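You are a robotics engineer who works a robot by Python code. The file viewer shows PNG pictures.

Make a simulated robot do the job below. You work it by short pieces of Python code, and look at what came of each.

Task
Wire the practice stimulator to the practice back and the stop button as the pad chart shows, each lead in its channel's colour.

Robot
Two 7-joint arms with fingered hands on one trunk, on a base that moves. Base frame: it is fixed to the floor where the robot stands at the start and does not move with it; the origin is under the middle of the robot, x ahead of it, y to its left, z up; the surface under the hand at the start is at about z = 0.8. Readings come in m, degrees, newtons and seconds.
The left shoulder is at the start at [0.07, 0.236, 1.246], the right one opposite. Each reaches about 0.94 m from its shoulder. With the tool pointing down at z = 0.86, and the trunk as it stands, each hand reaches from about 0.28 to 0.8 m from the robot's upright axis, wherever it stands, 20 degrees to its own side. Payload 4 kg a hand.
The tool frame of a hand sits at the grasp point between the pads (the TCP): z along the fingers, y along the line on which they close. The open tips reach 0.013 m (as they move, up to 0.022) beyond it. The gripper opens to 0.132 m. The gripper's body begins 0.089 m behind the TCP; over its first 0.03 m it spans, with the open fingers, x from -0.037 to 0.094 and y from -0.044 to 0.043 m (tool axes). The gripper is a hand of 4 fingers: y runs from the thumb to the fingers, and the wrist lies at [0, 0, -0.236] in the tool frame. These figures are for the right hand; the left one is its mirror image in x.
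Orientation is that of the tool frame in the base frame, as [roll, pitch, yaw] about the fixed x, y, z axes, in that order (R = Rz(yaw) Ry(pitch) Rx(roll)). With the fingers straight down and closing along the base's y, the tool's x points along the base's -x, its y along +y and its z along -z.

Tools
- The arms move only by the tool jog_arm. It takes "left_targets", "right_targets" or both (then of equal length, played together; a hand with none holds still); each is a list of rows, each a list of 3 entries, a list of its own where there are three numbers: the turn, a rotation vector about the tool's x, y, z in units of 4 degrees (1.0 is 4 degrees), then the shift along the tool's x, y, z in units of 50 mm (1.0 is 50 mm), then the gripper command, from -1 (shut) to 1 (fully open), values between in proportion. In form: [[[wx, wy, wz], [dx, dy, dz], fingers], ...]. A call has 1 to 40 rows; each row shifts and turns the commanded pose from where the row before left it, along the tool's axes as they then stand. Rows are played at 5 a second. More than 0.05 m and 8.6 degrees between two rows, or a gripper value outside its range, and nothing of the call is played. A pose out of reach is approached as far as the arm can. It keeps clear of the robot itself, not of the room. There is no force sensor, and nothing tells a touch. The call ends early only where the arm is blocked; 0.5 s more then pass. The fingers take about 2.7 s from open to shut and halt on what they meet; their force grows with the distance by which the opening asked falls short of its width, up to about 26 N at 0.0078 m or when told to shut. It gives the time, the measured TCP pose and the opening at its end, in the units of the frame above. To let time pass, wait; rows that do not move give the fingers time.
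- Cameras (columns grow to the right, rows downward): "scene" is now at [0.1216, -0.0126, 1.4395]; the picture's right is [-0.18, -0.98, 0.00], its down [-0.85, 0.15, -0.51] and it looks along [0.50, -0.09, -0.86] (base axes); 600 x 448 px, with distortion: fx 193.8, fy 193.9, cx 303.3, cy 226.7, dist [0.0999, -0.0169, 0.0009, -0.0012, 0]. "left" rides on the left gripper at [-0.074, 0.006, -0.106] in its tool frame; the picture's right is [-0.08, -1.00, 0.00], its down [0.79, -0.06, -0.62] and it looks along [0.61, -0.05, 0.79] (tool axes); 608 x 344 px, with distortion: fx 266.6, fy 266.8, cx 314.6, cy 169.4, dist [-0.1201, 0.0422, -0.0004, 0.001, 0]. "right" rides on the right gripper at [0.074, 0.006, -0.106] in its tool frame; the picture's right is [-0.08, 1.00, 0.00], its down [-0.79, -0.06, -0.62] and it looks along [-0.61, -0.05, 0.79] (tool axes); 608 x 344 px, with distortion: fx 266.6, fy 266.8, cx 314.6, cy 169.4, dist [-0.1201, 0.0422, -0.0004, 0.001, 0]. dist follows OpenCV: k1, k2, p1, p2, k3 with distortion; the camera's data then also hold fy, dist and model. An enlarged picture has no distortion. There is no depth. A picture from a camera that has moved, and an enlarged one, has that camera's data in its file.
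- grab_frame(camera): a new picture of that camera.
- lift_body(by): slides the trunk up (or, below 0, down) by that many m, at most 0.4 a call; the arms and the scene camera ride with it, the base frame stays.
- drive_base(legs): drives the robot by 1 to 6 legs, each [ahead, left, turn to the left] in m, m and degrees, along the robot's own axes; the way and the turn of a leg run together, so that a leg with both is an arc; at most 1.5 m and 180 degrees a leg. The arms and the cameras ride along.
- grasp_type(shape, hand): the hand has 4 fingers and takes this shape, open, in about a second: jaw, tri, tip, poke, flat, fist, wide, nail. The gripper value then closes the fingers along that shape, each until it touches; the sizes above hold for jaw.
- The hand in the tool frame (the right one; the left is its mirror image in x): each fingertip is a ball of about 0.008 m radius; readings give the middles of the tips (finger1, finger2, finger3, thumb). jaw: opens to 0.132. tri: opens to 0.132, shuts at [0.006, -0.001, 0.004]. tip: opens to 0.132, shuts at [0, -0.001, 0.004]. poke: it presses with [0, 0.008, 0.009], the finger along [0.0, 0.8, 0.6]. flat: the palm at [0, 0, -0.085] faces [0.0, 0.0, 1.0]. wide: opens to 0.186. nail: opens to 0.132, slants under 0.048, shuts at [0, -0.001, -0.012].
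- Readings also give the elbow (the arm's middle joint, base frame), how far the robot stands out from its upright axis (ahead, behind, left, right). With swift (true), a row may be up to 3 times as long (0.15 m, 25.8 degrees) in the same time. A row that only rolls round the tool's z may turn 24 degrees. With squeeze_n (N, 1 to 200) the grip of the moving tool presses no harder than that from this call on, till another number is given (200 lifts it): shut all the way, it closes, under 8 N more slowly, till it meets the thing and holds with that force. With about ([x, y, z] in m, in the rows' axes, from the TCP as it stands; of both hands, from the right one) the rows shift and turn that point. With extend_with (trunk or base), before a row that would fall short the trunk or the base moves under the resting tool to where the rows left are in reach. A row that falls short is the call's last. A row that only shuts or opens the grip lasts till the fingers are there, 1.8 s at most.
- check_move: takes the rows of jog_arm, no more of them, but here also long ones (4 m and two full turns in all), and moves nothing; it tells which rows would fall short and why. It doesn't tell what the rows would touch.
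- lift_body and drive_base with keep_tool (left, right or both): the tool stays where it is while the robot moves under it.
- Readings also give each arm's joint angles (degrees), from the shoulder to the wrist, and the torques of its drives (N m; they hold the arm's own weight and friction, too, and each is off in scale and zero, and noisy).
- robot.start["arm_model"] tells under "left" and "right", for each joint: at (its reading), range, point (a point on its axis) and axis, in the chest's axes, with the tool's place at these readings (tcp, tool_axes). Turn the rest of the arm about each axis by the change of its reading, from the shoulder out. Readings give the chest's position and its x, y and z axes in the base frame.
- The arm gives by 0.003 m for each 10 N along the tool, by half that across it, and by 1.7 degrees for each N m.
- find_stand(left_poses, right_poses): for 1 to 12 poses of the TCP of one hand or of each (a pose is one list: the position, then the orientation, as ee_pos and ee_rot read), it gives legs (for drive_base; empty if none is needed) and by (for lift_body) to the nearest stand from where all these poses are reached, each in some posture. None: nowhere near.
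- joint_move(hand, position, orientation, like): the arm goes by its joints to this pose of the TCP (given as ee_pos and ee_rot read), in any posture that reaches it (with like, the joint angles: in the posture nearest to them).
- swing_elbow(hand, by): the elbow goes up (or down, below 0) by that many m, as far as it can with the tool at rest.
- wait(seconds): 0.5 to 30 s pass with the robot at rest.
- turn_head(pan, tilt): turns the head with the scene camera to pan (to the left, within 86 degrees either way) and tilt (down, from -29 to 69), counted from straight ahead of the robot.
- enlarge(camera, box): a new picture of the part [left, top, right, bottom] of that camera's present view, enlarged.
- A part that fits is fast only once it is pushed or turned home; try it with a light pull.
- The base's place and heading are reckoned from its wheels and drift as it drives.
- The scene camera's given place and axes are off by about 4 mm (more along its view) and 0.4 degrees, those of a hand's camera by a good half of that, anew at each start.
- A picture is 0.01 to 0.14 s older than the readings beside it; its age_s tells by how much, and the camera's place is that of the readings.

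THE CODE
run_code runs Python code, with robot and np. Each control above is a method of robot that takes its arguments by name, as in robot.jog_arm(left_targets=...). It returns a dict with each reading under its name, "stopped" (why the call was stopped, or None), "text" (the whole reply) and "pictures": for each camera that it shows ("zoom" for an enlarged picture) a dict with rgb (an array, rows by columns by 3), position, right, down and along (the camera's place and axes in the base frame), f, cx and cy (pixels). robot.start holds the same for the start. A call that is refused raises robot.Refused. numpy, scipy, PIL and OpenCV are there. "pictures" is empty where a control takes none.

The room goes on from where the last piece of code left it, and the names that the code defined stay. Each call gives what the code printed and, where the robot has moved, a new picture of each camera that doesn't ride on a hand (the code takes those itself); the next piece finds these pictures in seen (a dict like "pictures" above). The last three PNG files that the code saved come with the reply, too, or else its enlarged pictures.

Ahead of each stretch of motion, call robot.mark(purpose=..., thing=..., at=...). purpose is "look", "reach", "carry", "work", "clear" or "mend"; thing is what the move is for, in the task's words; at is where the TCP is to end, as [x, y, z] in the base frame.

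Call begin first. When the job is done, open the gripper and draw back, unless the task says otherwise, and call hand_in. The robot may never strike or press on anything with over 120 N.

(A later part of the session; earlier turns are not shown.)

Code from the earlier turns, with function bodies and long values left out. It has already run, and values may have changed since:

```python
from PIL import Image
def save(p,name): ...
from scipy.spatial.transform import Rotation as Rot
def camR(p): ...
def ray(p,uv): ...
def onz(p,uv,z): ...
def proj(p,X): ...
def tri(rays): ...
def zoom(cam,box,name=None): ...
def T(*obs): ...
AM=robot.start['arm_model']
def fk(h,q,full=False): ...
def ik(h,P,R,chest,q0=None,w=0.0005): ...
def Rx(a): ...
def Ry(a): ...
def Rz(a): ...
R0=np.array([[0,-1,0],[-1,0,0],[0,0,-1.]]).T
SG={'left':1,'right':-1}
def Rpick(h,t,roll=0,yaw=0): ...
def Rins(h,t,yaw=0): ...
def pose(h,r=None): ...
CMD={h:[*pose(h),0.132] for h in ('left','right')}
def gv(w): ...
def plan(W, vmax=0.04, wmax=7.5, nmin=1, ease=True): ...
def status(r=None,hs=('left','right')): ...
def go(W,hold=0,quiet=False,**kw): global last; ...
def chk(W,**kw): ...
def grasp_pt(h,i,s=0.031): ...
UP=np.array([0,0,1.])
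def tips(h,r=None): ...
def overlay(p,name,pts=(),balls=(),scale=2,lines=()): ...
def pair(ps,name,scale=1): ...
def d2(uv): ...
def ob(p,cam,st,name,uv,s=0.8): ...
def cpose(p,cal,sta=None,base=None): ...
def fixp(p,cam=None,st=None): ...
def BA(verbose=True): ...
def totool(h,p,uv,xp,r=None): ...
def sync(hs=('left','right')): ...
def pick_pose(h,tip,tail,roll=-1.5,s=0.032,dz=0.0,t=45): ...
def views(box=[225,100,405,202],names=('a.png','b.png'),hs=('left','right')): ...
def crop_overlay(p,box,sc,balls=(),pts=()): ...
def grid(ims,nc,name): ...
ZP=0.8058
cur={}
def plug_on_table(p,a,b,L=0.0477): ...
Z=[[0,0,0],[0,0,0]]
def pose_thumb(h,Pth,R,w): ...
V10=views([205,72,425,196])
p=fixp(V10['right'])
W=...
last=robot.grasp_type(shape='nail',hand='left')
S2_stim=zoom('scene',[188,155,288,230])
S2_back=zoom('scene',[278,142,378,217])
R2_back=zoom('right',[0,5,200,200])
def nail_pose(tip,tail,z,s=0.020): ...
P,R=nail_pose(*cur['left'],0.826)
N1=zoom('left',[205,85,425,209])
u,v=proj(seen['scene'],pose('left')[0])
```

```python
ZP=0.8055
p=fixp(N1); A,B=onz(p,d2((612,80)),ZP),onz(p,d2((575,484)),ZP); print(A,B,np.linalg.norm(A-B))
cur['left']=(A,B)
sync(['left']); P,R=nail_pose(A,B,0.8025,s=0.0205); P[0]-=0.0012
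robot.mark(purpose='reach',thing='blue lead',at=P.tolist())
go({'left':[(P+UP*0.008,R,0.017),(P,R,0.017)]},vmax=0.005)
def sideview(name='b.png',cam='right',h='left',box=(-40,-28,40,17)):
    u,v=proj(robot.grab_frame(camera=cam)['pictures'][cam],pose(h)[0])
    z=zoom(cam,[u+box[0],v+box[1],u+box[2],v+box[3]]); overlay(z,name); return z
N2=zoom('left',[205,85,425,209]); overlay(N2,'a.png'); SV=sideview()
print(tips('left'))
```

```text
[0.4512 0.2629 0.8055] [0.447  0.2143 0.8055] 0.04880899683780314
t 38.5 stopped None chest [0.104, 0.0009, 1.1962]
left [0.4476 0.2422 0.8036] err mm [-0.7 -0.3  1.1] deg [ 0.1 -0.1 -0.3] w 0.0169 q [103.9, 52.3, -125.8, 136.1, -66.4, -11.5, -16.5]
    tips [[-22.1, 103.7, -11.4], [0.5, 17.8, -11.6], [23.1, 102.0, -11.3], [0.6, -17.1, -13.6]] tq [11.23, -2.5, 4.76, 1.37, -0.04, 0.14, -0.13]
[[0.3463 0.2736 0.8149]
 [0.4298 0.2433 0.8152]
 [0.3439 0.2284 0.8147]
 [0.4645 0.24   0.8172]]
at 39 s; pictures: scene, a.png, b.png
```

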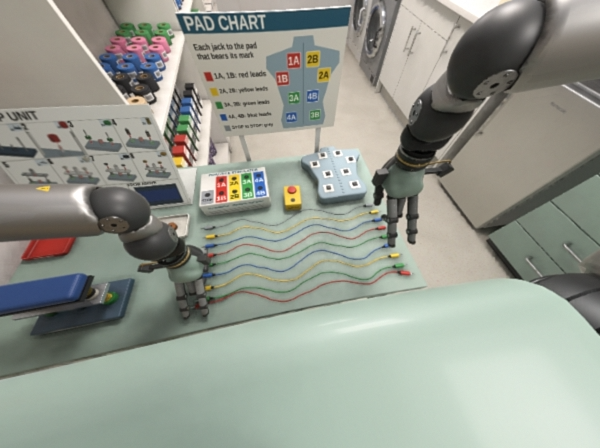

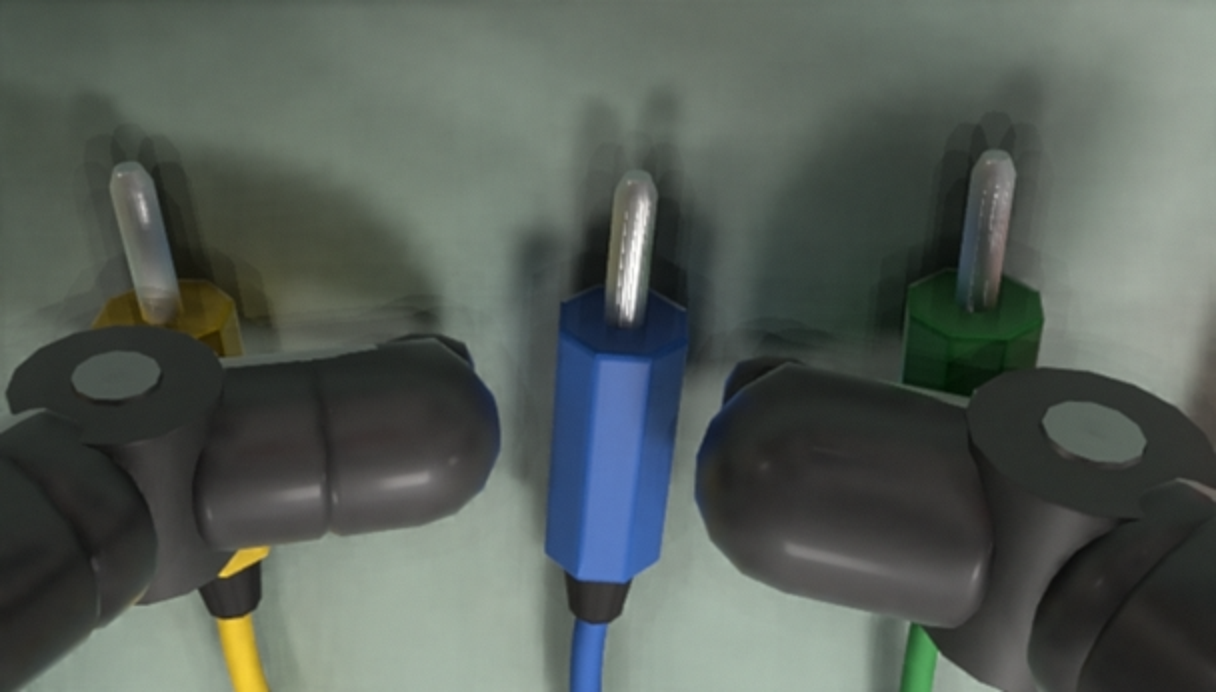

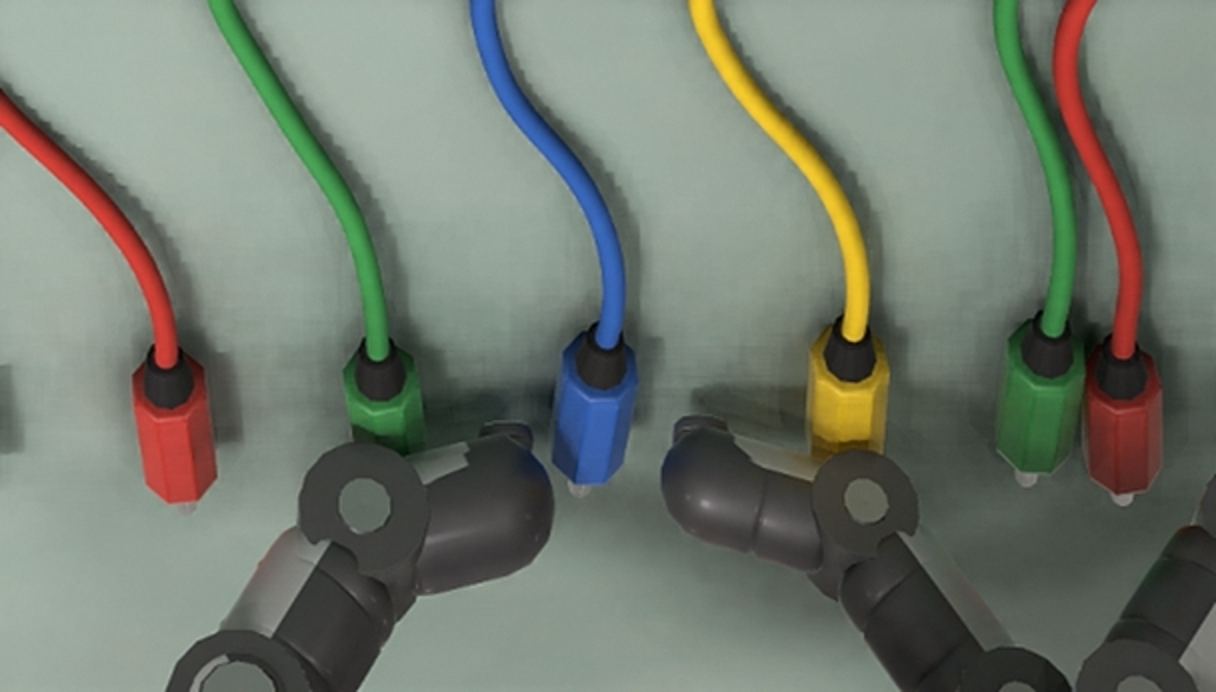

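```python
W={'left':[(CMD['left'][0]+[0.0012,0,-0.002],CMD['left'][1],0.017)]}
rows,_=plan(W); rows['left_targets']+=[Z+[-1]]
last=robot.jog_arm(**rows,squeeze_n=5); CMD['left']=[W['left'][0][0],W['left'][0][1],0.0]; status(hs=['left'])
N3=zoom('left',[205,85,425,209]); overlay(N3,'a.png'); SV=sideview()
print(tips('left'))
```

```text
t 40.0 stopped None chest [0.1041, 0.0008, 1.1961]
left [0.4488 0.242  0.8034] err mm [-0.7 -0.5  2.9] deg [ 0.   0.1 -0.1] w 0.0074 q [103.8, 52.2, -125.7, 135.7, -66.3, -11.2, -16.7]
    tips [[-23.4, 96.3, -5.6], [-0.4, 10.4, -10.9], [23.3, 96.1, -7.6], [0.3, -14.0, -14.0]] tq [10.93, -3.08, 4.34, 0.91, -0.04, 0.04, -0.1]
[[0.3549 0.2737 0.8092]
 [0.4385 0.2433 0.8143]
 [0.351  0.2272 0.8112]
 [0.4627 0.2405 0.8174]]
at 41 s; pictures: scene, a.png, b.png
```

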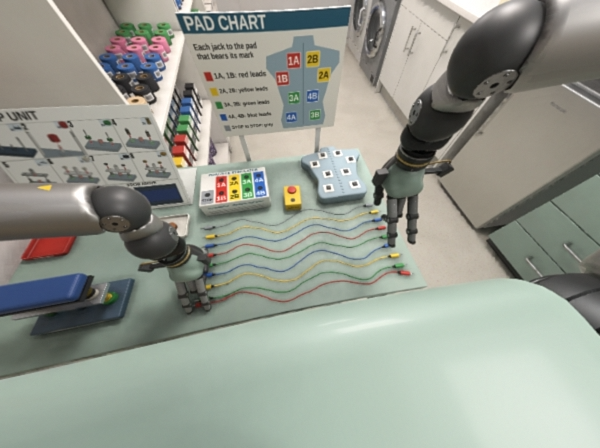

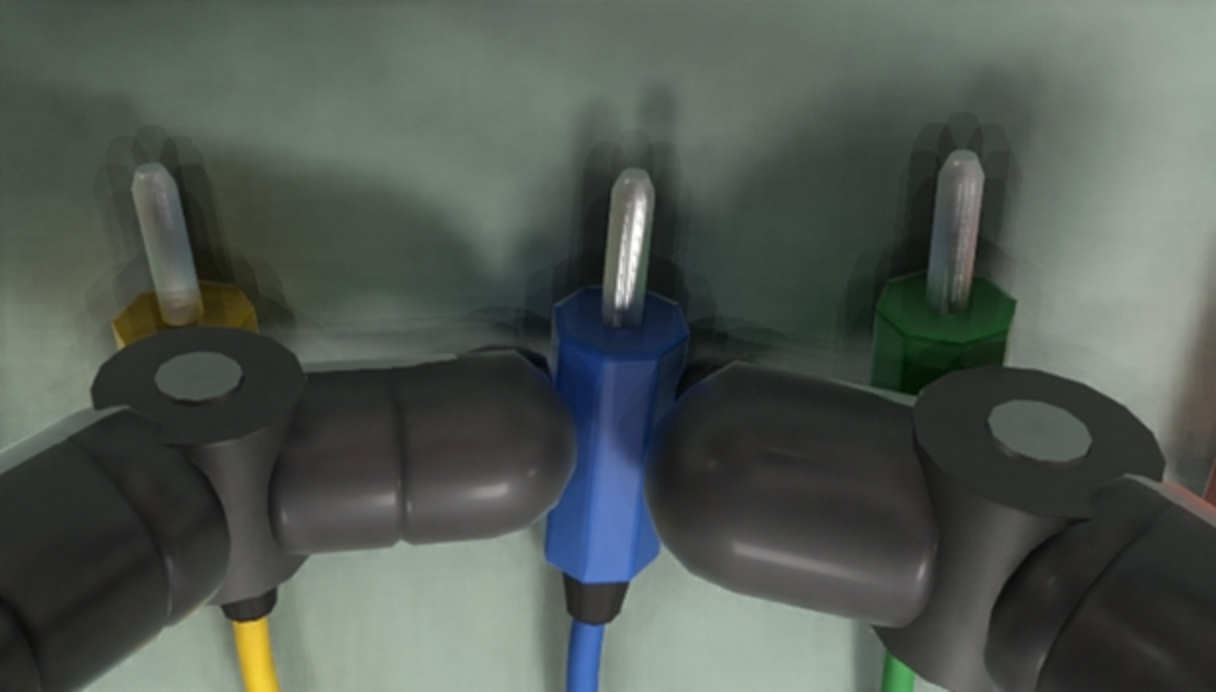

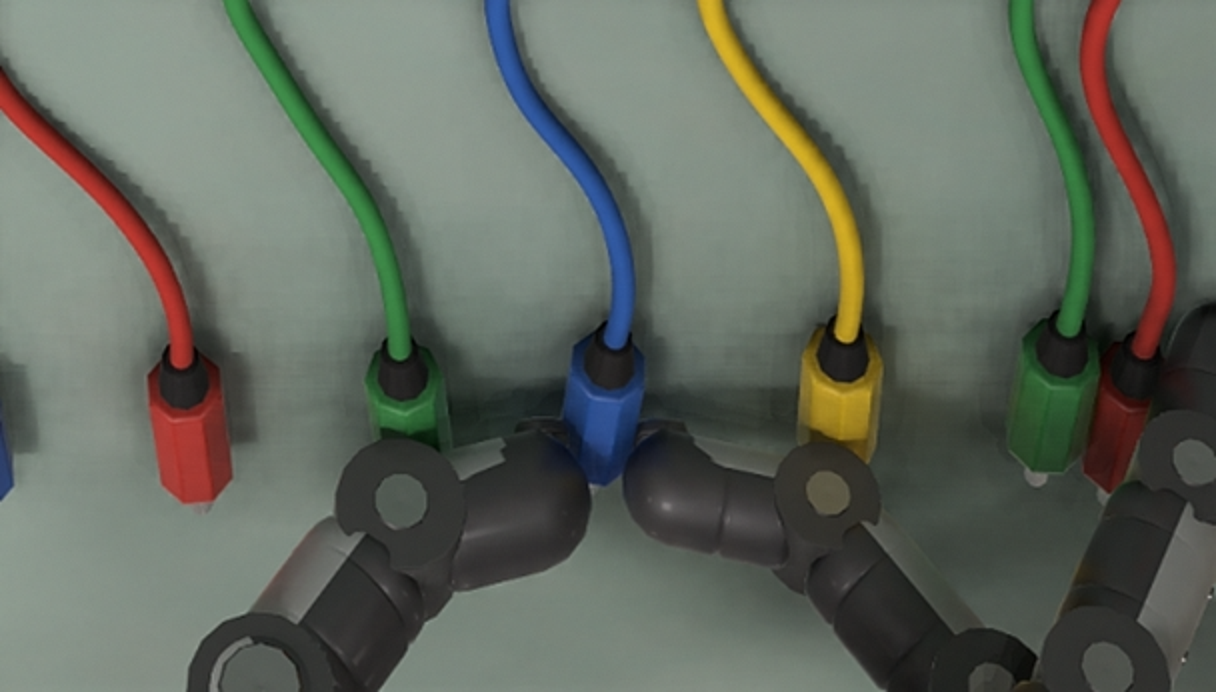

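```python
robot.mark(purpose='carry',thing='blue lead',at=(CMD['left'][0]+UP*0.04).tolist())
go({'left':[(CMD['left'][0]+UP*0.04,CMD['left'][1],0.0)]},vmax=0.008)
N4=zoom('left',[205,85,425,209]); overlay(N4,'a.png'); SV=sideview()
u,v=proj(seen['scene'],pose('left')[0]); overlay(zoom('scene',[u-30,v-40,u+90,v+40]),'c.png')
```

```text
t 42.4 stopped None chest [0.105, 0.0008, 1.1955]
left [0.4493 0.2424 0.8401] err mm [-0.2 -0.1 -0.4] deg [ 0.1  0.3 -0.2] w 0.0 q [108.9, 53.6, -122.7, 138.8, -70.3, -5.3, -14.0]
    tips [[-22.9, 92.2, -4.1], [0.3, 4.3, -10.4], [23.9, 91.9, -4.1], [-0.2, -9.2, -13.3]] tq [12.78, -3.19, 6.23, 0.56, -0.12, 0.03, -0.15]
at 42 s; pictures: scene, a.png, b.png, c.png
```

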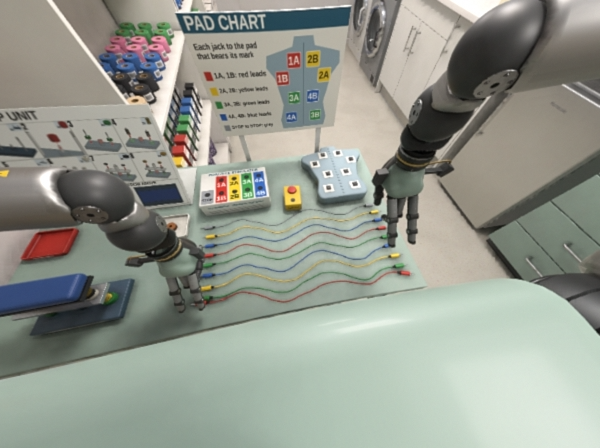

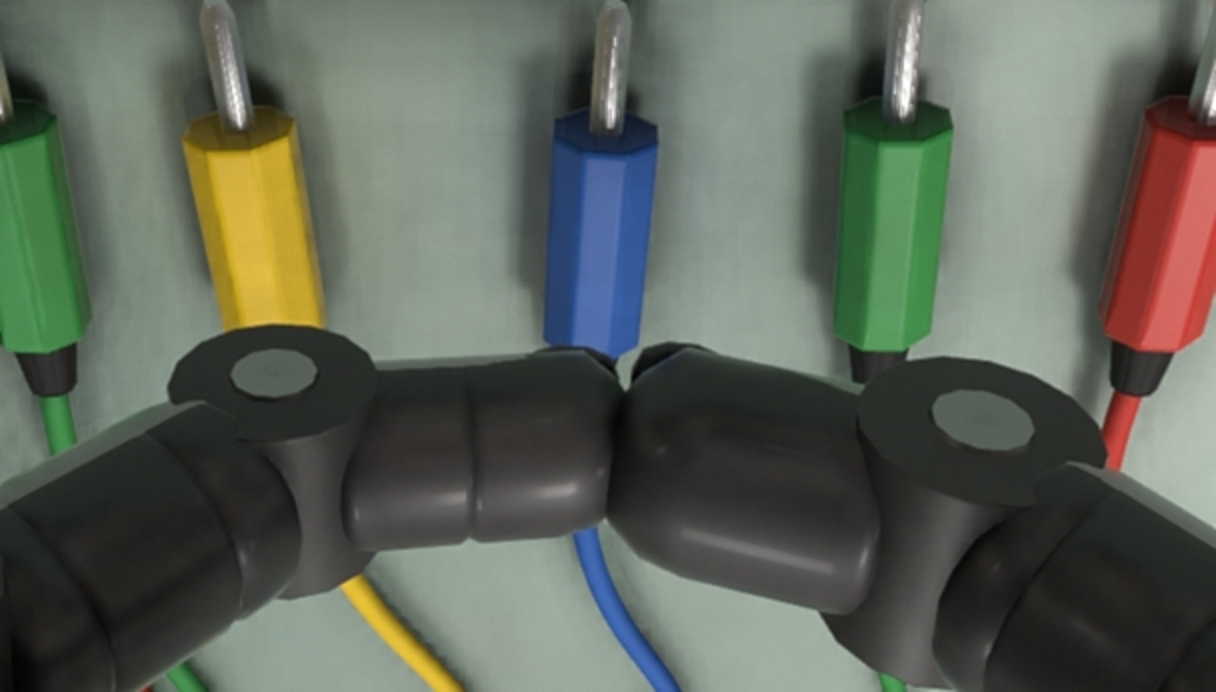

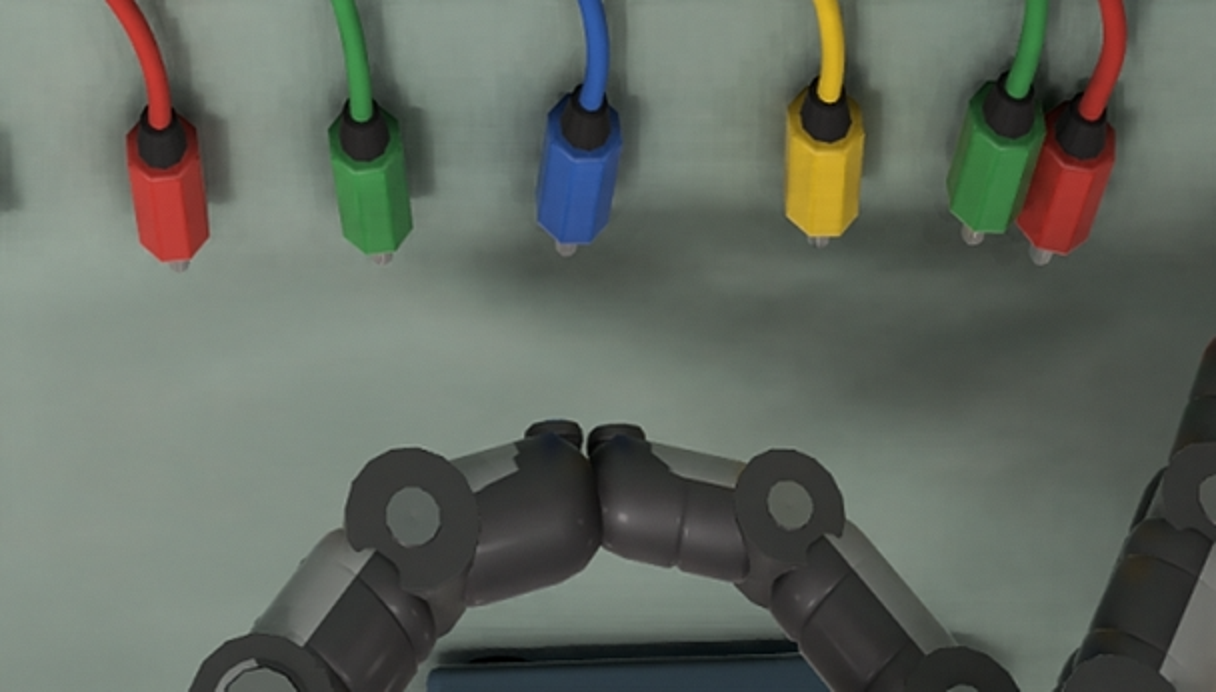

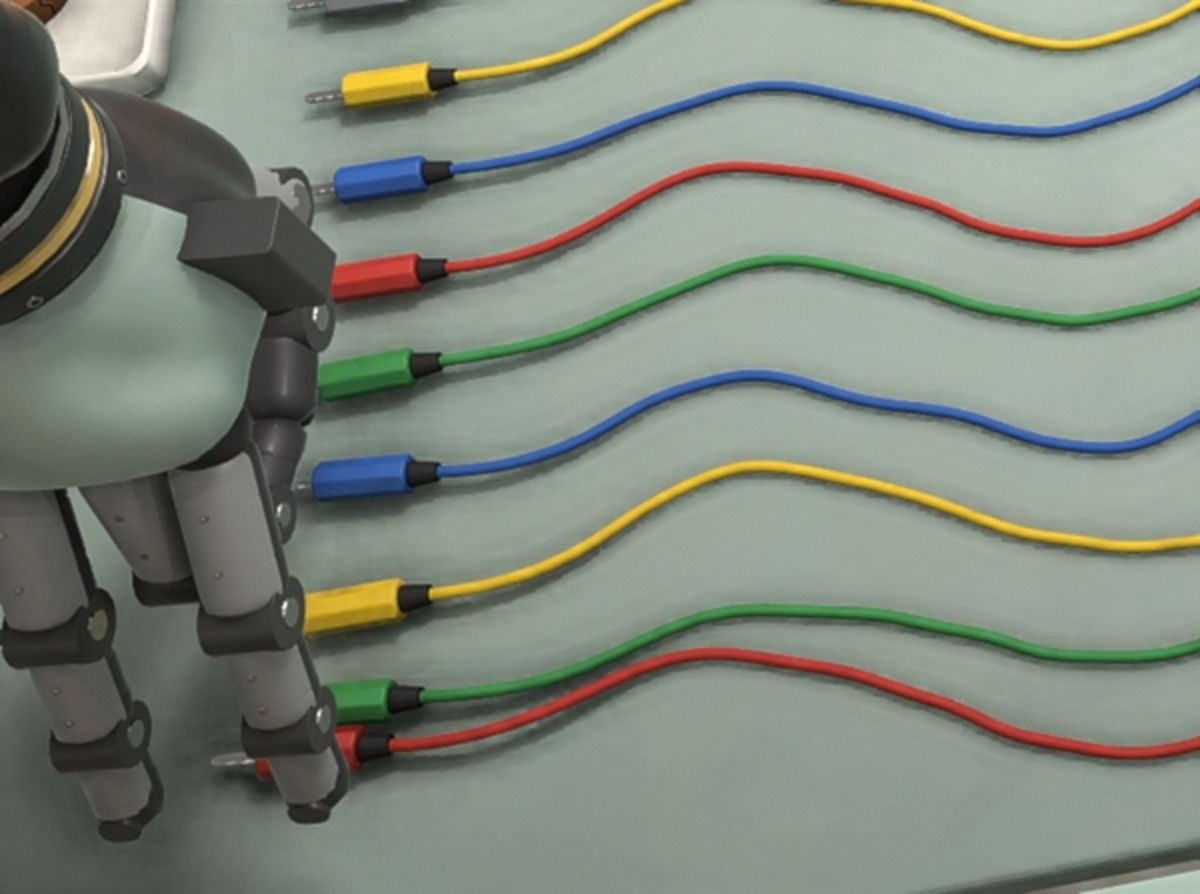

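```python
N5=zoom('left',[130,60,300,200]); overlay(N5,'a.png')
u,v=proj(seen['scene'],np.array([0.36,0.24,0.805])); 
save(robot.grab_frame(camera='left')['pictures']['left'],'b.png')
u,v=proj(seen['scene'],np.array([0.40,-0.33,0.805])); S3=zoom('scene',[u-50,v-40,u+50,v+35]); overlay(S3,'c.png')
```

```text
at 42 s; pictures: a.png, b.png, c.png
```

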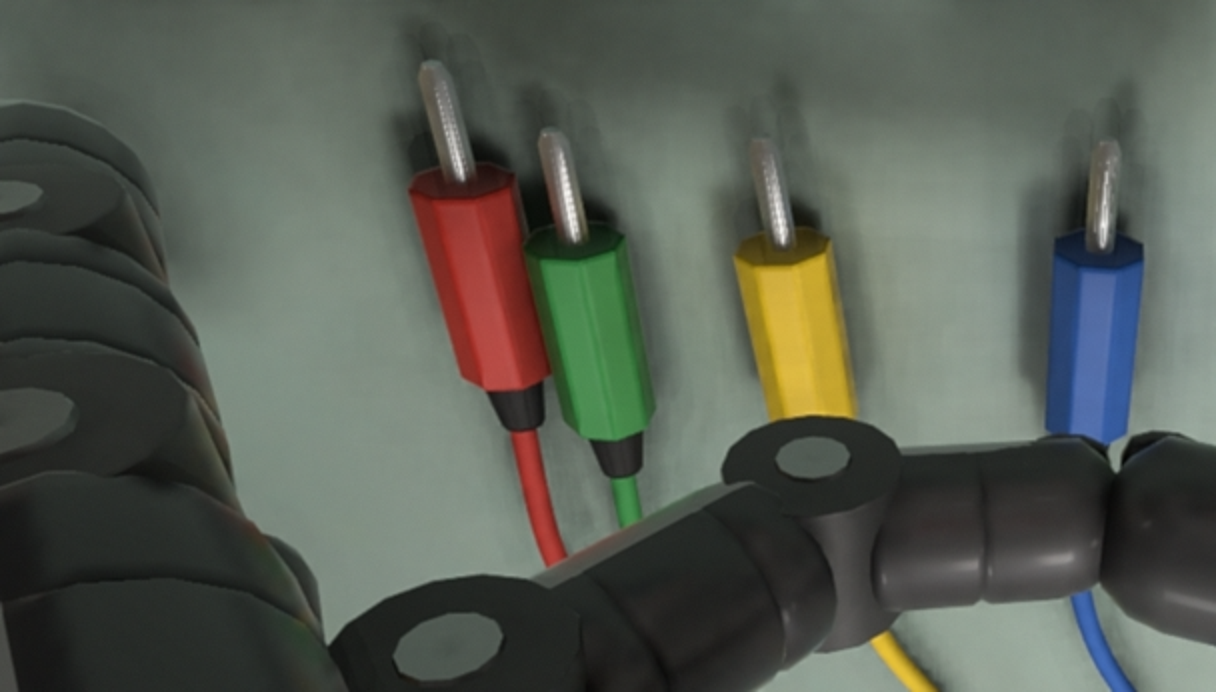

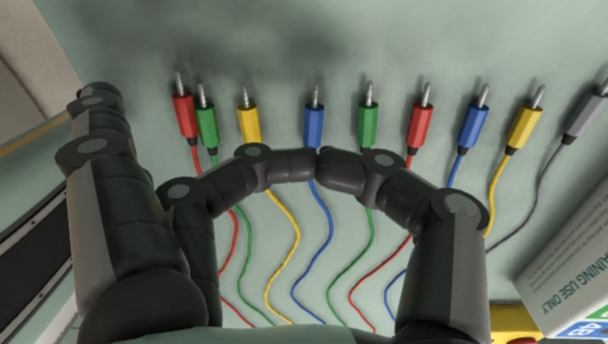

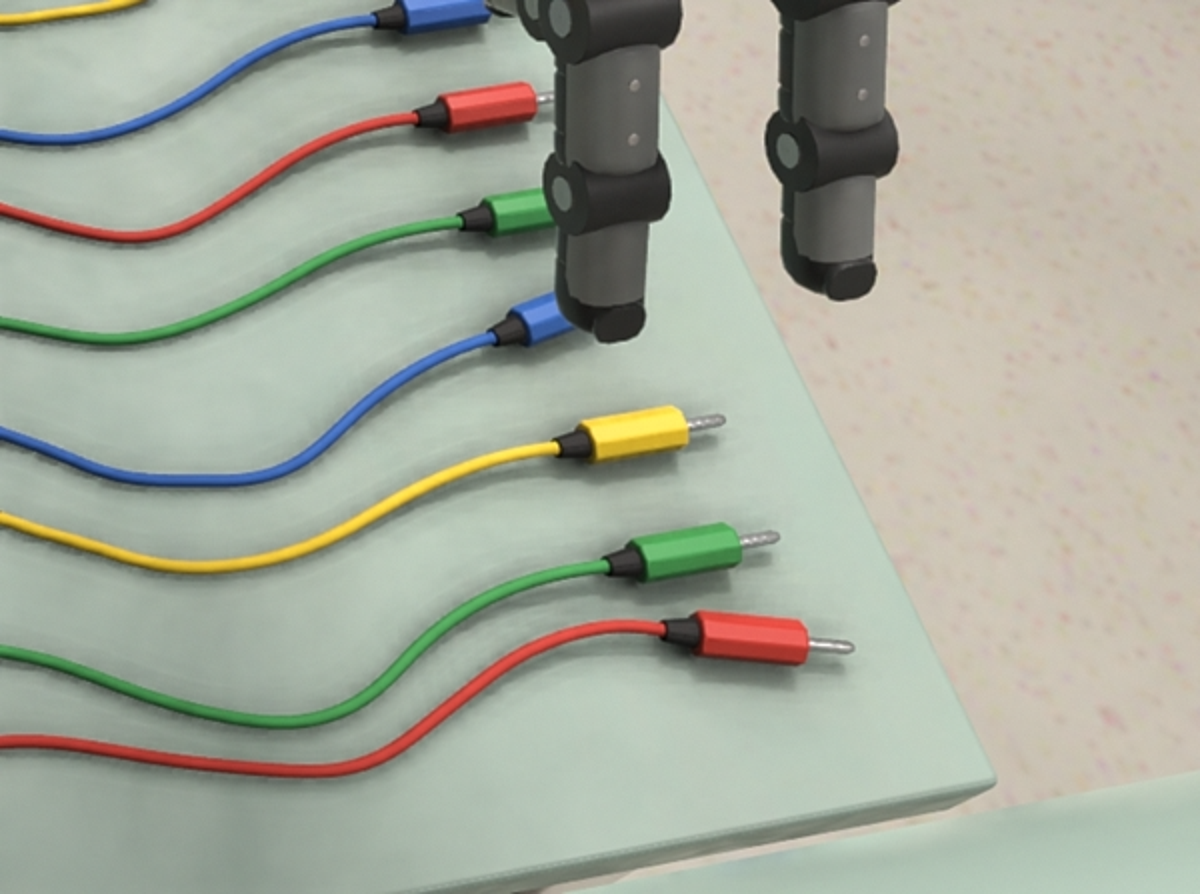

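```python
def plug_xy(p,a,b,L=0.0477):
    p=fixp(p); A,B=onz(p,d2(a),ZP),onz(p,d2(b),ZP); d=(A-B)/np.linalg.norm(A-B); return A,A-d*L
red=plug_xy(N5,(430,63),(523,427)); grn=plug_xy(N5,(551,131),(623,472)); print(red,grn)
p=fixp(S3); print('R red',onz(p,d2((853,647)),ZP),onz(p,d2((664,628)),ZP),'R green',onz(p,d2((779,537)),ZP),onz(p,d2((610,566)),ZP),'corner',onz(p,d2((995,778)),0.7995),onz(p,d2((470,880)),0.7995))
sync(['left']); P,R=nail_pose(*red,0.8055,s=0.0165); P[0]-=0.004
print(P)
robot.mark(purpose='reach',thing='red lead',at=P.tolist())
go({'left':[(P+UP*0.022,R,0.016),(P,R,0.016)]},vmax=0.012)
N2=zoom('left',[205,85,425,209]); overlay(N2,'a.png'); SV=sideview()
print(tips('left'))
```

```text
(array([0.3749, 0.2733, 0.8055]), array([0.371 , 0.2258, 0.8055])) (array([0.3863, 0.2656, 0.8055]), array([0.3827, 0.218 , 0.8055]))
R red [ 0.347  -0.3699  0.8055] [ 0.3601 -0.3245  0.8055] R green [ 0.3777 -0.3641  0.8055] [ 0.378  -0.3175  0.8055] corner [ 0.3109 -0.3934  0.7995] [ 0.3104 -0.255   0.7995]
[0.3695 0.2569 0.8055]
t 43.9 stopped None chest [0.1038, 0.0014, 1.1942]
left [0.4184 0.2496 0.8385] err mm [48.9 -7.3 33. ] deg [ 0.   0.4 -0.5] w 0.0161 q [90.0, 60.5, -100.7, 144.2, -83.8, -8.5, -12.0]
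    tips [[-23.1, 102.0, -11.3], [0.1, 15.4, -10.7], [23.3, 101.5, -9.8], [-0.4, -17.6, -12.9]] tq [12.15, -1.15, 5.57, 1.65, -0.14, 0.09, -0.08]
[[0.319  0.2818 0.8505]
 [0.4031 0.2509 0.8493]
 [0.3153 0.2356 0.849 ]
 [0.4361 0.2484 0.8513]]
at 44 s; pictures: scene, a.png, b.png
```

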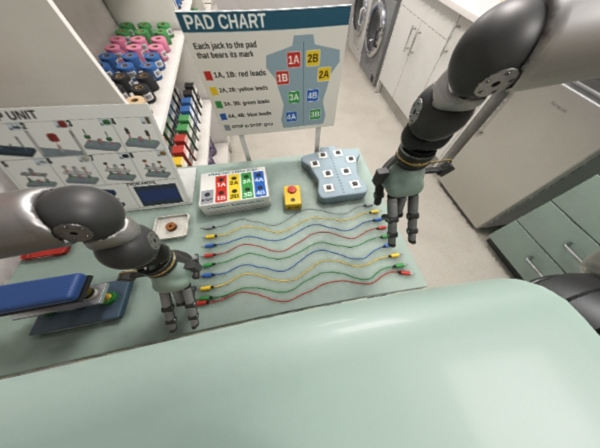

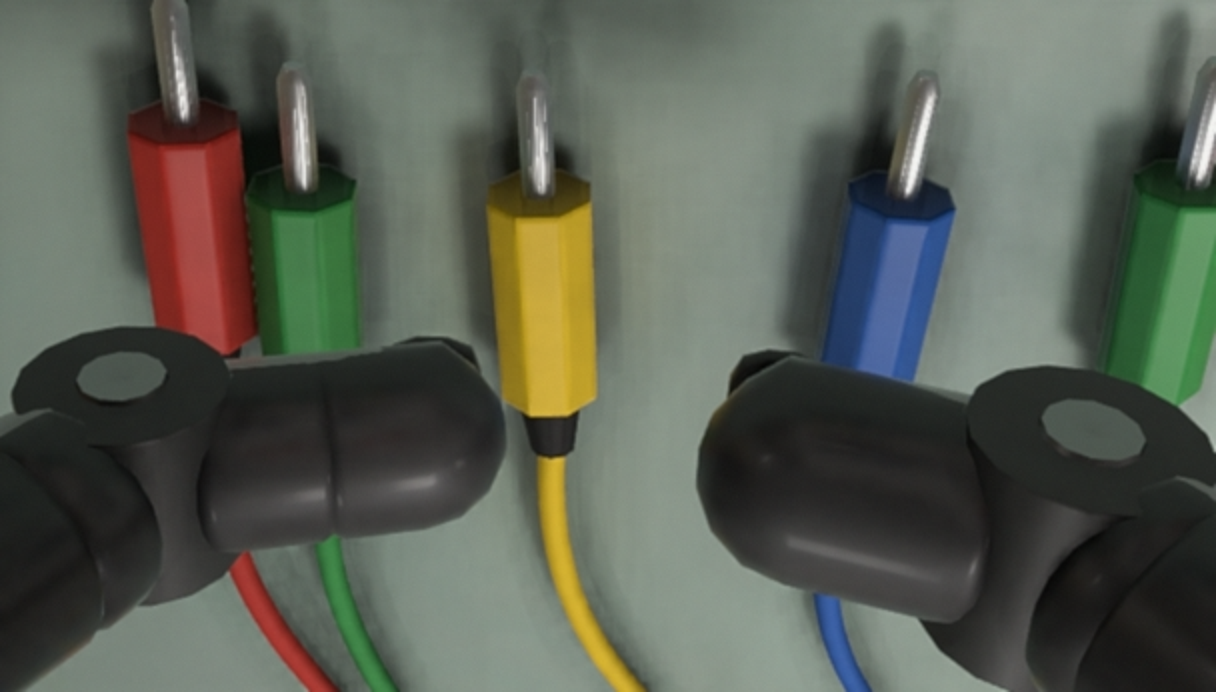

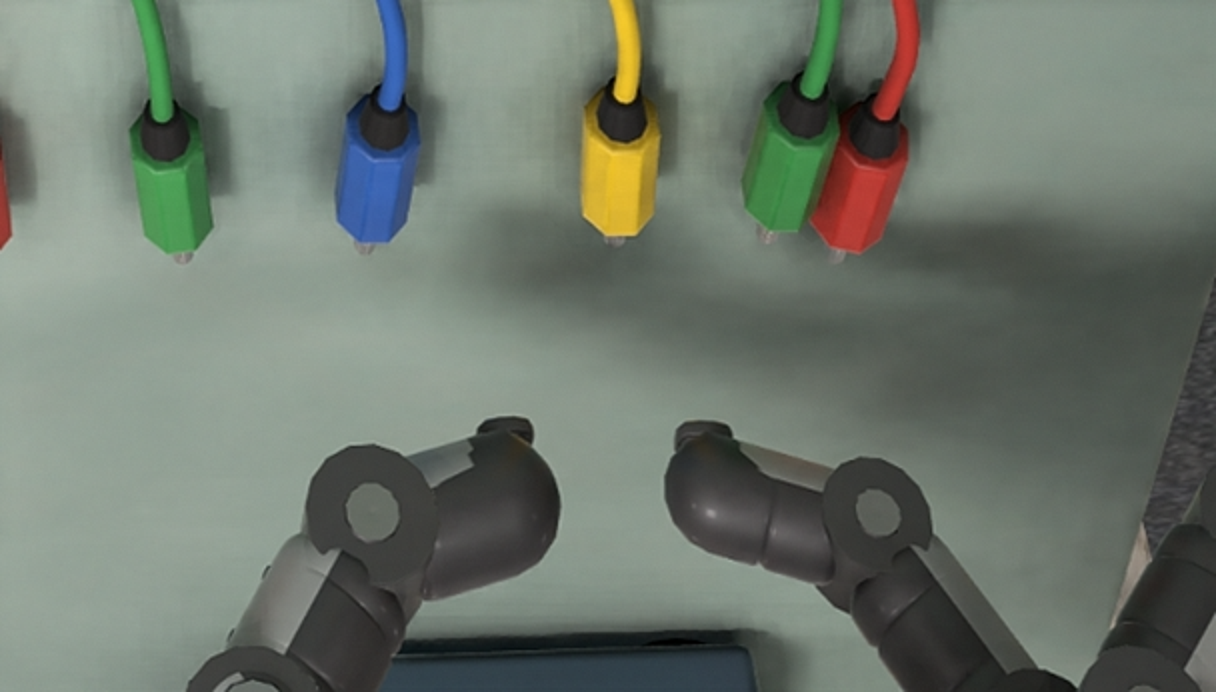

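```python
print(last['text'][-600:])
AX={h:np.array(AM[h]['axis'])/np.linalg.norm(AM[h]['axis'],axis=1)[:,None] for h in AM}
PT={h:np.array(AM[h]['point']) for h in AM}; Q0={h:np.array(AM[h]['at']) for h in AM}; LIM={h:np.array(AM[h]['range']) for h in AM}
KK={h:[np.array([[0,-a[2],a[1]],[a[2],0,-a[0]],[-a[1],a[0],0]]) for a in AX[h]] for h in AM}
def fkJ(h,q):
    R=np.eye(3);t=np.zeros(3);ax=np.zeros((7,3));pt=np.zeros((7,3)); th=np.radians(q-Q0[h])
    for i in range(7):
        ax[i]=R@AX[h][i]; pt[i]=R@PT[h][i]+t; K=KK[h][i]; Ri=np.eye(3)+np.sin(th[i])*K+(1-np.cos(th[i]))*K@K
        t=R@(PT[h][i]-Ri@PT[h][i])+t; R=R@Ri
    P=R@np.array(AM[h]['tcp'])+t; RR=R@np.array(AM[h]['tool_axes']).T
    return P,RR,np.vstack([np.cross(ax,P-pt).T,ax.T*0.3]),pt
def ik2(h,P,R,chest,q0=None,it=60,m=2.0):
    lo,hi=LIM[h][:,0]+m,LIM[h][:,1]-m; mid=(lo+hi)/2; hw=(hi-lo)/2
    q=np.clip(np.array(q0 if q0 is not None else [110,40,-115,110,-60,10,0],float),lo,hi)
    for k in range(it):
        p,r,Jm,_=fkJ(h,q); e=np.r_[P-chest-p,Rot.from_matrix(R@r.T).as_rotvec()*0.3]
        n=np.linalg.norm(e); es=e*min(1,0.08/max(n,1e-9)); free=np.ones(7,bool)
        g=-((q-mid)/hw)**5*0.08*(k<it-12)
        for _ in range(3):
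            Jf=Jm*free; Ji=Jf.T@np.linalg.inv(Jf@Jf.T+1e-4*np.eye(6)); dq=np.degrees(Ji@es+(np.eye(7)-Ji@Jf)@(g*free))
            bad=((q<=lo+1e-6)&(dq<0))|((q>=hi-1e-6)&(dq>0))
            if not (bad&free).any(): break
            free&=~bad
        q=np.clip(q+dq,lo,hi)
    p,r,_,_=fkJ(h,q); return q,np.linalg.norm(np.r_[P-chest-p,Rot.from_matrix(R@r.T).as_rotvec()*0.3])*1000
def mg(h,q): return np.minimum(q-LIM[h][:,0],LIM[h][:,1]-q).min()
for bx in (0.0,0.05,0.10,0.15,0.2):
  for cz in (1.15,1.2,1.25,1.3,1.35):
    ch=np.array([bx,0,cz]); out=[]
    for h,y in (('left',0.245),('right',-0.345),('left',-0.345)):
        out.append('|')
        for x in (0.325,0.40,0.47,0.61):
            q,e=ik2(h,np.array([x,y,0.80]),R0,ch); out.append(f'{mg(h,q):3.0f}' if e<1 else ' --')
    print(bx,cz,' '.join(out))
```

```text
2, 0.0216, 0.0046], [-0.0225, 0.1029, -0.0119], [0.0006, -0.0242, 0.0039]]
right_joint angles: [142.9, 52.5, -131.9, 137.3, -70.5, 22.4, -13.2]
right_joint torques: [12.89, -7.07, 4.09, -2.91, 0.07, 0.24, 0.16]
right_elbow: [0.3286, -0.495, 1.3627]
left joints allow a turn about the tool's z of: [160.0, -180.0]
trunk travel left (down, up): [-0.675, 0.265]
robot x, y, heading: [0.1033, -0.0028, -0.2]
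stands out: [0.445, 0.288, 0.592, 0.576]
chest position: [0.1038, 0.0014, 1.1942]
chest axes: [[1.0, 0.0012, -0.0027], [-0.0012, 1.0, 0.0001], [0.0027, -0.0001, 1.0]]
head pan, tilt: [-10.2, 59.2]
0.0 1.15 |   2  11  12  13 |   2   6   9  12 |  --  --  --  --
0.0 1.2 |   6  13  14  15 |   8  10  12  14 |  --  --  --  --
0.0 1.25 |  12  15  16  17 |  15  15  16  17 |  --  --  --  --
0.0 1.3 |  18  19  19  19 |  22  21  20  20 |  --  --  --  --
0.0 1.35 |  23  23  23  22 |  29  26  25  23 |  --  --  --  --
0.05 1.15 |  --   6  11  13 |  --   4   7  11 |  --  --  --  --
0.05 1.2 |  --  11  13  15 |   3   9  11  14 |  --  --  --  --
0.05 1.25 |   5  14  16  17 |   9  15  16  17 |  --  --  --  --
0.05 1.3 |  12  18  19  20 |  16  21  21  20 |  --  --  --  --
0.05 1.35 |  20  23  23  23 |  23  28  26  24 |  --  --  --  --
0.1 1.15 |  --  --  10  13 |  --   2   5  10 |  --  --  --  --
0.1 1.2 |  --   2  12  15 |  --   7  10  13 |  --  --  --  --
0.1 1.25 |  --   9  15  17 |   3  12  15  17 |  --  --  --  --
0.1 1.3 |   7  16  18  20 |  10  19  21  20 |  --  --  --  --
0.1 1.35 |  15  23  23  23 |  18  26  27  25 |  --  --  --  --
0.15 1.15 |  --  --  --  12 |  --  --   2   9 |  --  --  --  --
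0.15 1.2 |  --  --   6  14 |  --  --   8  12 |  --  --  --  --
0.15 1.25 |  --  --  12  16 |  --   6  15  16 |  --  --  --  --
0.15 1.3 |   2   9  18  19 |   6  13  22  20 |  --  --  --  --
0.15 1.35 |  11  18  23  23 |  14  20  29  25 |  --  --  --  --
0.2 1.15 |  --  --  --  11 |  --  --  --   7 |  --  --  --  --
0.2 1.2 |  --  --  --  13 |  --  --   2  11 |  --  --  --  --
0.2 1.25 |  --  --   4  16 |  --  --   8  15 |  --  --  --  --
0.2 1.3 |  --   4  12  19 |   3   8  15  21 |  --  --  --  --
0.2 1.35 |   8  13  20  23 |  11  15  22  26 |  --  --  --  --
at 44 s; pictures: none, as the robot has not moved
```

```python
def unit(v): v=np.array(v,float); return v/np.linalg.norm(v)
def Rrecv(h,a,m,t=70):
    # receiver frame from pin direction a and the side m opposite to the camera
    c,s=np.cos(np.radians(t)),np.sin(np.radians(t)); z=s*a+c*m; camside=c*a-s*m; x=camside*(-SG[h]); return np.stack([x,np.cross(z,x),z],1)
def Rins2(h,az,t=70):  # az: azimuth of the camera side, 0 = outward, 90 = towards the robot
    d=np.array([-np.sin(np.radians(az)),SG[h]*np.cos(np.radians(az)),0]); return Rrecv(h,-UP,-d,t)
for bx,cz in ((0.10,1.31),(0.13,1.32),(0.16,1.35),(0.19,1.37)):
    ch=np.array([bx,0,cz]); print('stand',bx,cz)
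    for h,P in (('left',(0.803,0.06,0.862)),('left',(0.803,0.197,0.862)),('right',(0.863,-0.207,0.872)),('right',(0.863,-0.27,0.872)),('right',(0.82,-0.165,0.872)),('right',(0.66,-0.05,0.86))):
        out=[]
        for az in (-60,-30,0,30,60,90,120,150):
            q,e=ik2(h,np.array(P),Rins2(h,az),ch); out.append(f'{mg(h,q):3.0f}' if e<1 else ' --')
        print('   ',h,P,' '.join(out))
```

```text
stand 0.1 1.31
    left (0.803, 0.06, 0.862)  --  --  17  30  29  23  15  --
    left (0.803, 0.197, 0.862)  --  --  19  30  31  27  18  10
    right (0.863, -0.207, 0.872)  --  --  --  12  30  27  21  --
    right (0.863, -0.27, 0.872)  --  --  --   5  31  29  22  --
    right (0.82, -0.165, 0.872)  --  --   9  29  30  25  17   5
    right (0.66, -0.05, 0.86)  20  24  29  31  27  18  11   5
stand 0.13 1.32
    left (0.803, 0.06, 0.862)  --  --  28  31  30  23  14   2
    left (0.803, 0.197, 0.862)  --  --  26  31  32  27  18   9
    right (0.863, -0.207, 0.872)  --  --  --  30  31  28  20  --
    right (0.863, -0.27, 0.872)  --  --  --  25  32  29  22  16
    right (0.82, -0.165, 0.872)  --  --  27  30  31  25  17   8
    right (0.66, -0.05, 0.86)  20  25  30  31  27  18  11   6
stand 0.16 1.35
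    left (0.803, 0.06, 0.862)  --  10  29  33  32  24  15   8
    left (0.803, 0.197, 0.862)  --  13  28  34  35  29  19  10
    right (0.863, -0.207, 0.872)  --  --  12  32  34  30  21  14
    right (0.863, -0.27, 0.872)  --  --   4  31  34  31  23  15
    right (0.82, -0.165, 0.872)  --   4  28  33  33  27  18   9
    right (0.66, -0.05, 0.86)  22  27  31  33  28  18  10   5
stand 0.19 1.37
    left (0.803, 0.06, 0.862)  --  25  31  35  33  25  15   7
    left (0.803, 0.197, 0.862)  --  24  30  36  37  30  19  10
    right (0.863, -0.207, 0.872)  --  --  29  34  36  31  22  13
    right (0.863, -0.27, 0.872)  --  --  23  33  36  33  24  15
    right (0.82, -0.165, 0.872)  --  21  29  34  35  28  18   9
    right (0.66, -0.05, 0.86)  22  28  33  35  30  18  10   5
at 44 s; pictures: none, as the robot has not moved
```

```python
robot.mark(purpose='reach',thing='red lead',at=P.tolist())
last=robot.lift_body(by=0.115,keep_tool='both'); sync(); status()
def go(W,hold=0,quiet=False,check=True,tail=None,**kw):
    global last
    sq={k:kw.pop(k) for k in ('squeeze_n',) if k in kw}
    rows,PS=plan(W,**kw)
    for k in rows: rows[k]+= [[[0,0,0],[0,0,0],rows[k][-1][2]]]*hold
    if check:
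        c=robot.check_move(**rows)
        if 'every row is in reach' not in c['text']: print(c['text']); raise RuntimeError('not in reach')
    last=robot.jog_arm(**rows,**sq)
    for h in W: CMD[h]=[np.array(W[h][-1][0],float),W[h][-1][1],W[h][-1][2]]
    if last['stopped']: print('STOPPED',last['text'])
    if not quiet: status(hs=list(W))
    for h in W:
        if np.linalg.norm(pose(h)[0]-CMD[h][0])>0.012: print(last['text']); raise RuntimeError('fell short')
    return last
go({'left':[(P+UP*0.022,R,0.016),(P+UP*0.008,R,0.016)]},vmax=0.012)
N2=zoom('left',[205,85,425,209]); overlay(N2,'a.png'); SV=sideview()
print(tips('left'))
```

```text
Traceback (most recent call last):
  File "code42", line 1, in <module>
    robot.mark(purpose='reach',thing='red lead',at=P.tolist())
                                                   ^^^^^^^^
AttributeError: 'tuple' object has no attribute 'tolist'
at 44 s; pictures: none, as the robot has not moved
```

```python
P,R=nail_pose(*red,0.8055,s=0.0165); P[0]-=0.004
robot.mark(purpose='reach',thing='red lead',at=P.tolist())
last=robot.lift_body(by=0.115,keep_tool='both'); sync(); status()
def go(W,hold=0,quiet=False,check=True,tail=None,**kw):
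    global last
    sq={k:kw.pop(k) for k in ('squeeze_n',) if k in kw}
    rows,PS=plan(W,**kw)
    for k in rows: rows[k]+= [[[0,0,0],[0,0,0],rows[k][-1][2]]]*hold
    if check:
        c=robot.check_move(**rows)
        if 'every row is in reach' not in c['text']: print(c['text']); raise RuntimeError('not in reach')
    last=robot.jog_arm(**rows,**sq)
    for h in W: CMD[h]=[np.array(W[h][-1][0],float),W[h][-1][1],W[h][-1][2]]
    if last['stopped']: print('STOPPED',last['text'])
    if not quiet: status(hs=list(W))
    for h in W:
        if np.linalg.norm(pose(h)[0]-CMD[h][0])>0.012: print(last['text']); raise RuntimeError('fell short')
    return last
go({'left':[(P+UP*0.022,R,0.016),(P+UP*0.008,R,0.016)]},vmax=0.012)
N2=zoom('left',[205,85,425,209]); overlay(N2,'a.png'); SV=sideview()
print(tips('left'))
```

```text
t 46.2 stopped None chest [0.1047, -0.0008, 1.3108]
left [0.416  0.2488 0.8374] err mm [0. 0. 0.] deg [0. 0. 0.] w 0.0163 q [74.3, 57.5, -108.5, 130.9, -70.5, -26.7, -25.2]
    tips [[-23.1, 102.0, -11.3], [0.1, 15.4, -10.7], [23.3, 101.5, -9.8], [0.1, -18.2, -13.3]] tq [12.13, 2.04, 6.21, 3.85, -0.2, 0.11, -0.09]
right [ 0.4805 -0.2595  0.9796] err mm [0. 0. 0.] deg [0. 0. 0.] w 0.0305 q [125.5, 49.9, -138.5, 135.0, -60.9, 2.4, -14.2]
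    tips [[23.4, 102.1, -11.6], [-0.2, 21.6, 4.6], [-22.5, 102.9, -11.9], [0.6, -24.2, 3.9]] tq [14.21, -5.38, 4.33, -0.98, 0.0, 0.29, 0.22]
t 48.0 stopped None chest [0.1046, -0.0008, 1.3109]
left [0.3716 0.258  0.8143] err mm [2.1 1.1 0.8] deg [-0.  -0.1 -0. ] w 0.0163 q [68.0, 60.9, -111.1, 133.7, -65.6, -35.3, -27.7]
    tips [[-23.1, 102.0, -11.3], [0.1, 15.4, -10.7], [23.3, 101.5, -9.8], [0.1, -18.2, -13.3]] tq [9.58, 2.71, 4.82, 4.69, -0.02, -0.1, -0.16]
[[0.2718 0.2894 0.8254]
 [0.3562 0.2592 0.825 ]
 [0.2685 0.2431 0.8239]
 [0.3897 0.2564 0.8276]]
at 48 s; pictures: scene, a.png, b.png
```

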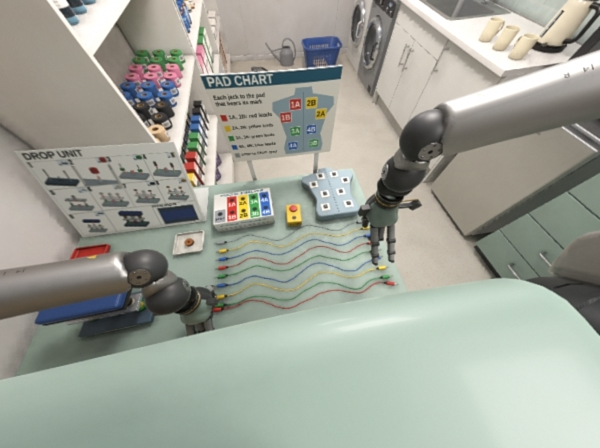

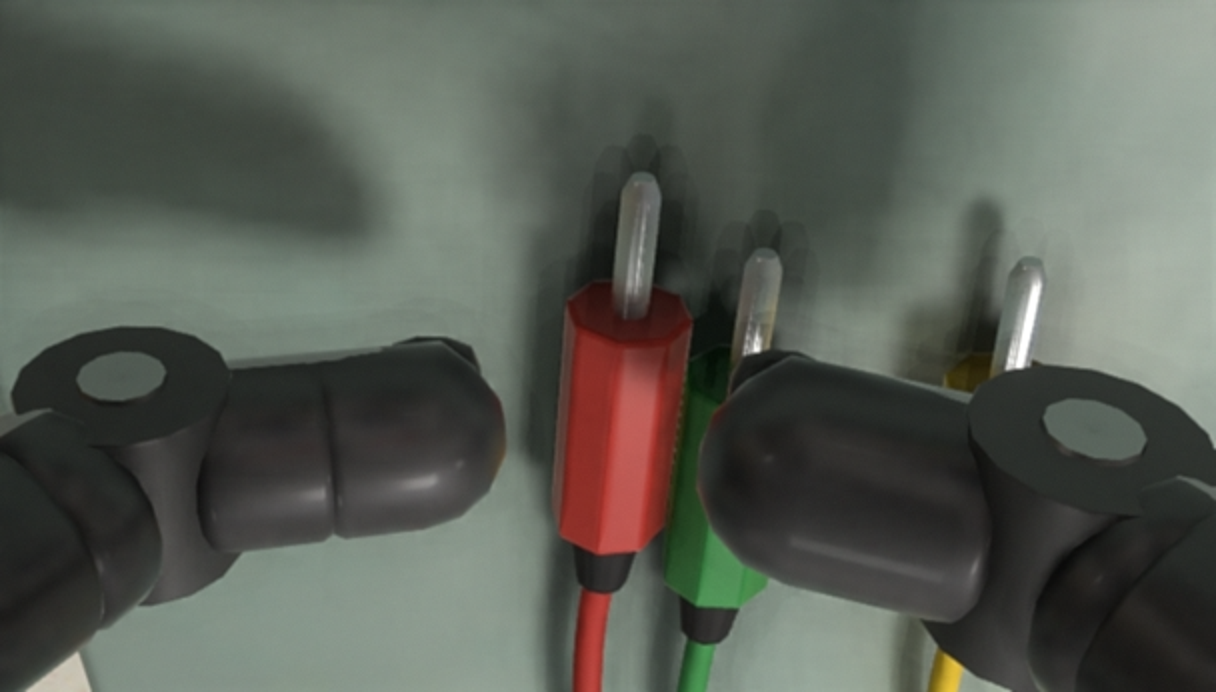

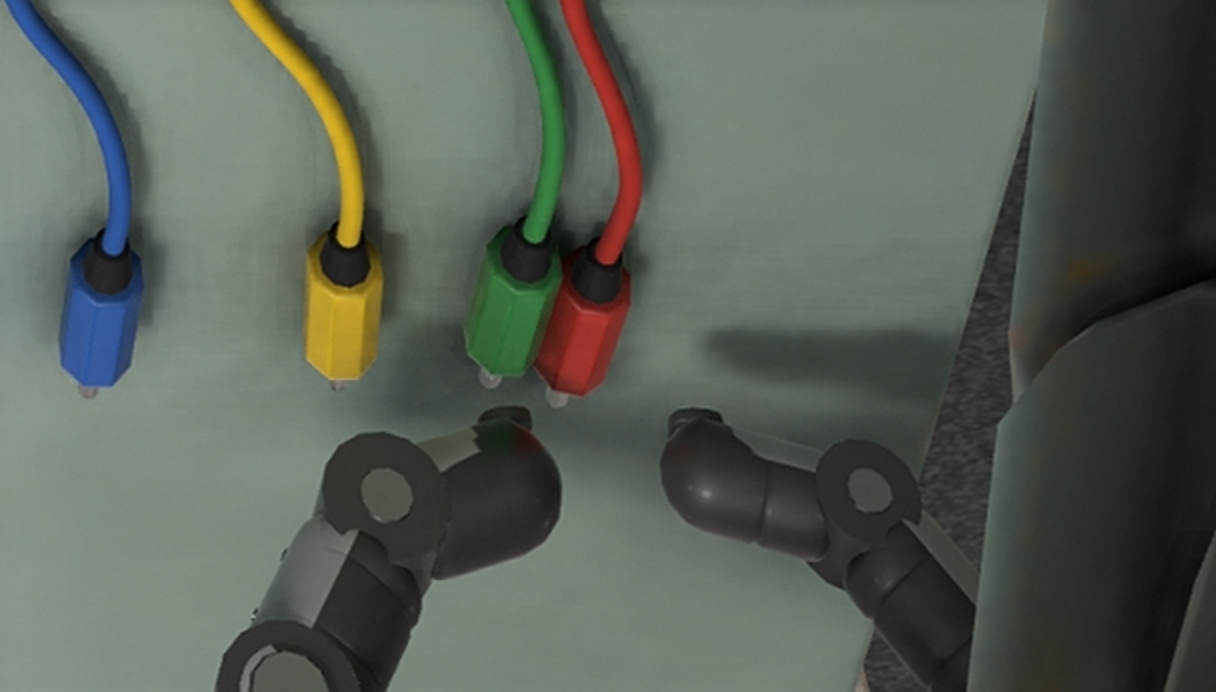

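```python
red=plug_xy(N2,(641,175),(594,588)); print(red, plug_xy(N2,(765,251),(700,639)))
sync(['left']); P,R=nail_pose(*red,0.8052,s=0.016); 
P1=P+R@np.array([0,0.0042,0]); print(P1)
go({'left':[(P1+UP*0.004,R,0.016),(P1,R,0.016)]},vmax=0.003)
N3=zoom('left',[205,85,425,209]); overlay(N3,'a.png'); SV=sideview()
```

```text
(array([0.3757, 0.2724, 0.8055]), array([0.3713, 0.2249, 0.8055])) (array([0.387 , 0.2649, 0.8055]), array([0.3831, 0.2173, 0.8055]))
[0.3701 0.2569 0.8052]
t 49.1 stopped None chest [0.1048, 0.0005, 1.3115]
left [0.37   0.2546 0.8079] err mm [-0.1 -2.3  2.7] deg [-0.1 -0.3 -0. ] w 0.0166 q [66.9, 60.5, -111.4, 132.9, -64.4, -36.3, -29.1]
    tips [[-23.1, 102.0, -11.3], [0.1, 15.4, -10.7], [23.3, 101.5, -9.8], [-0.2, -16.5, -14.3]] tq [8.8, 2.47, 4.24, 4.04, 0.16, 0.19, -0.2]
at 49 s; pictures: scene, a.png, b.png
```

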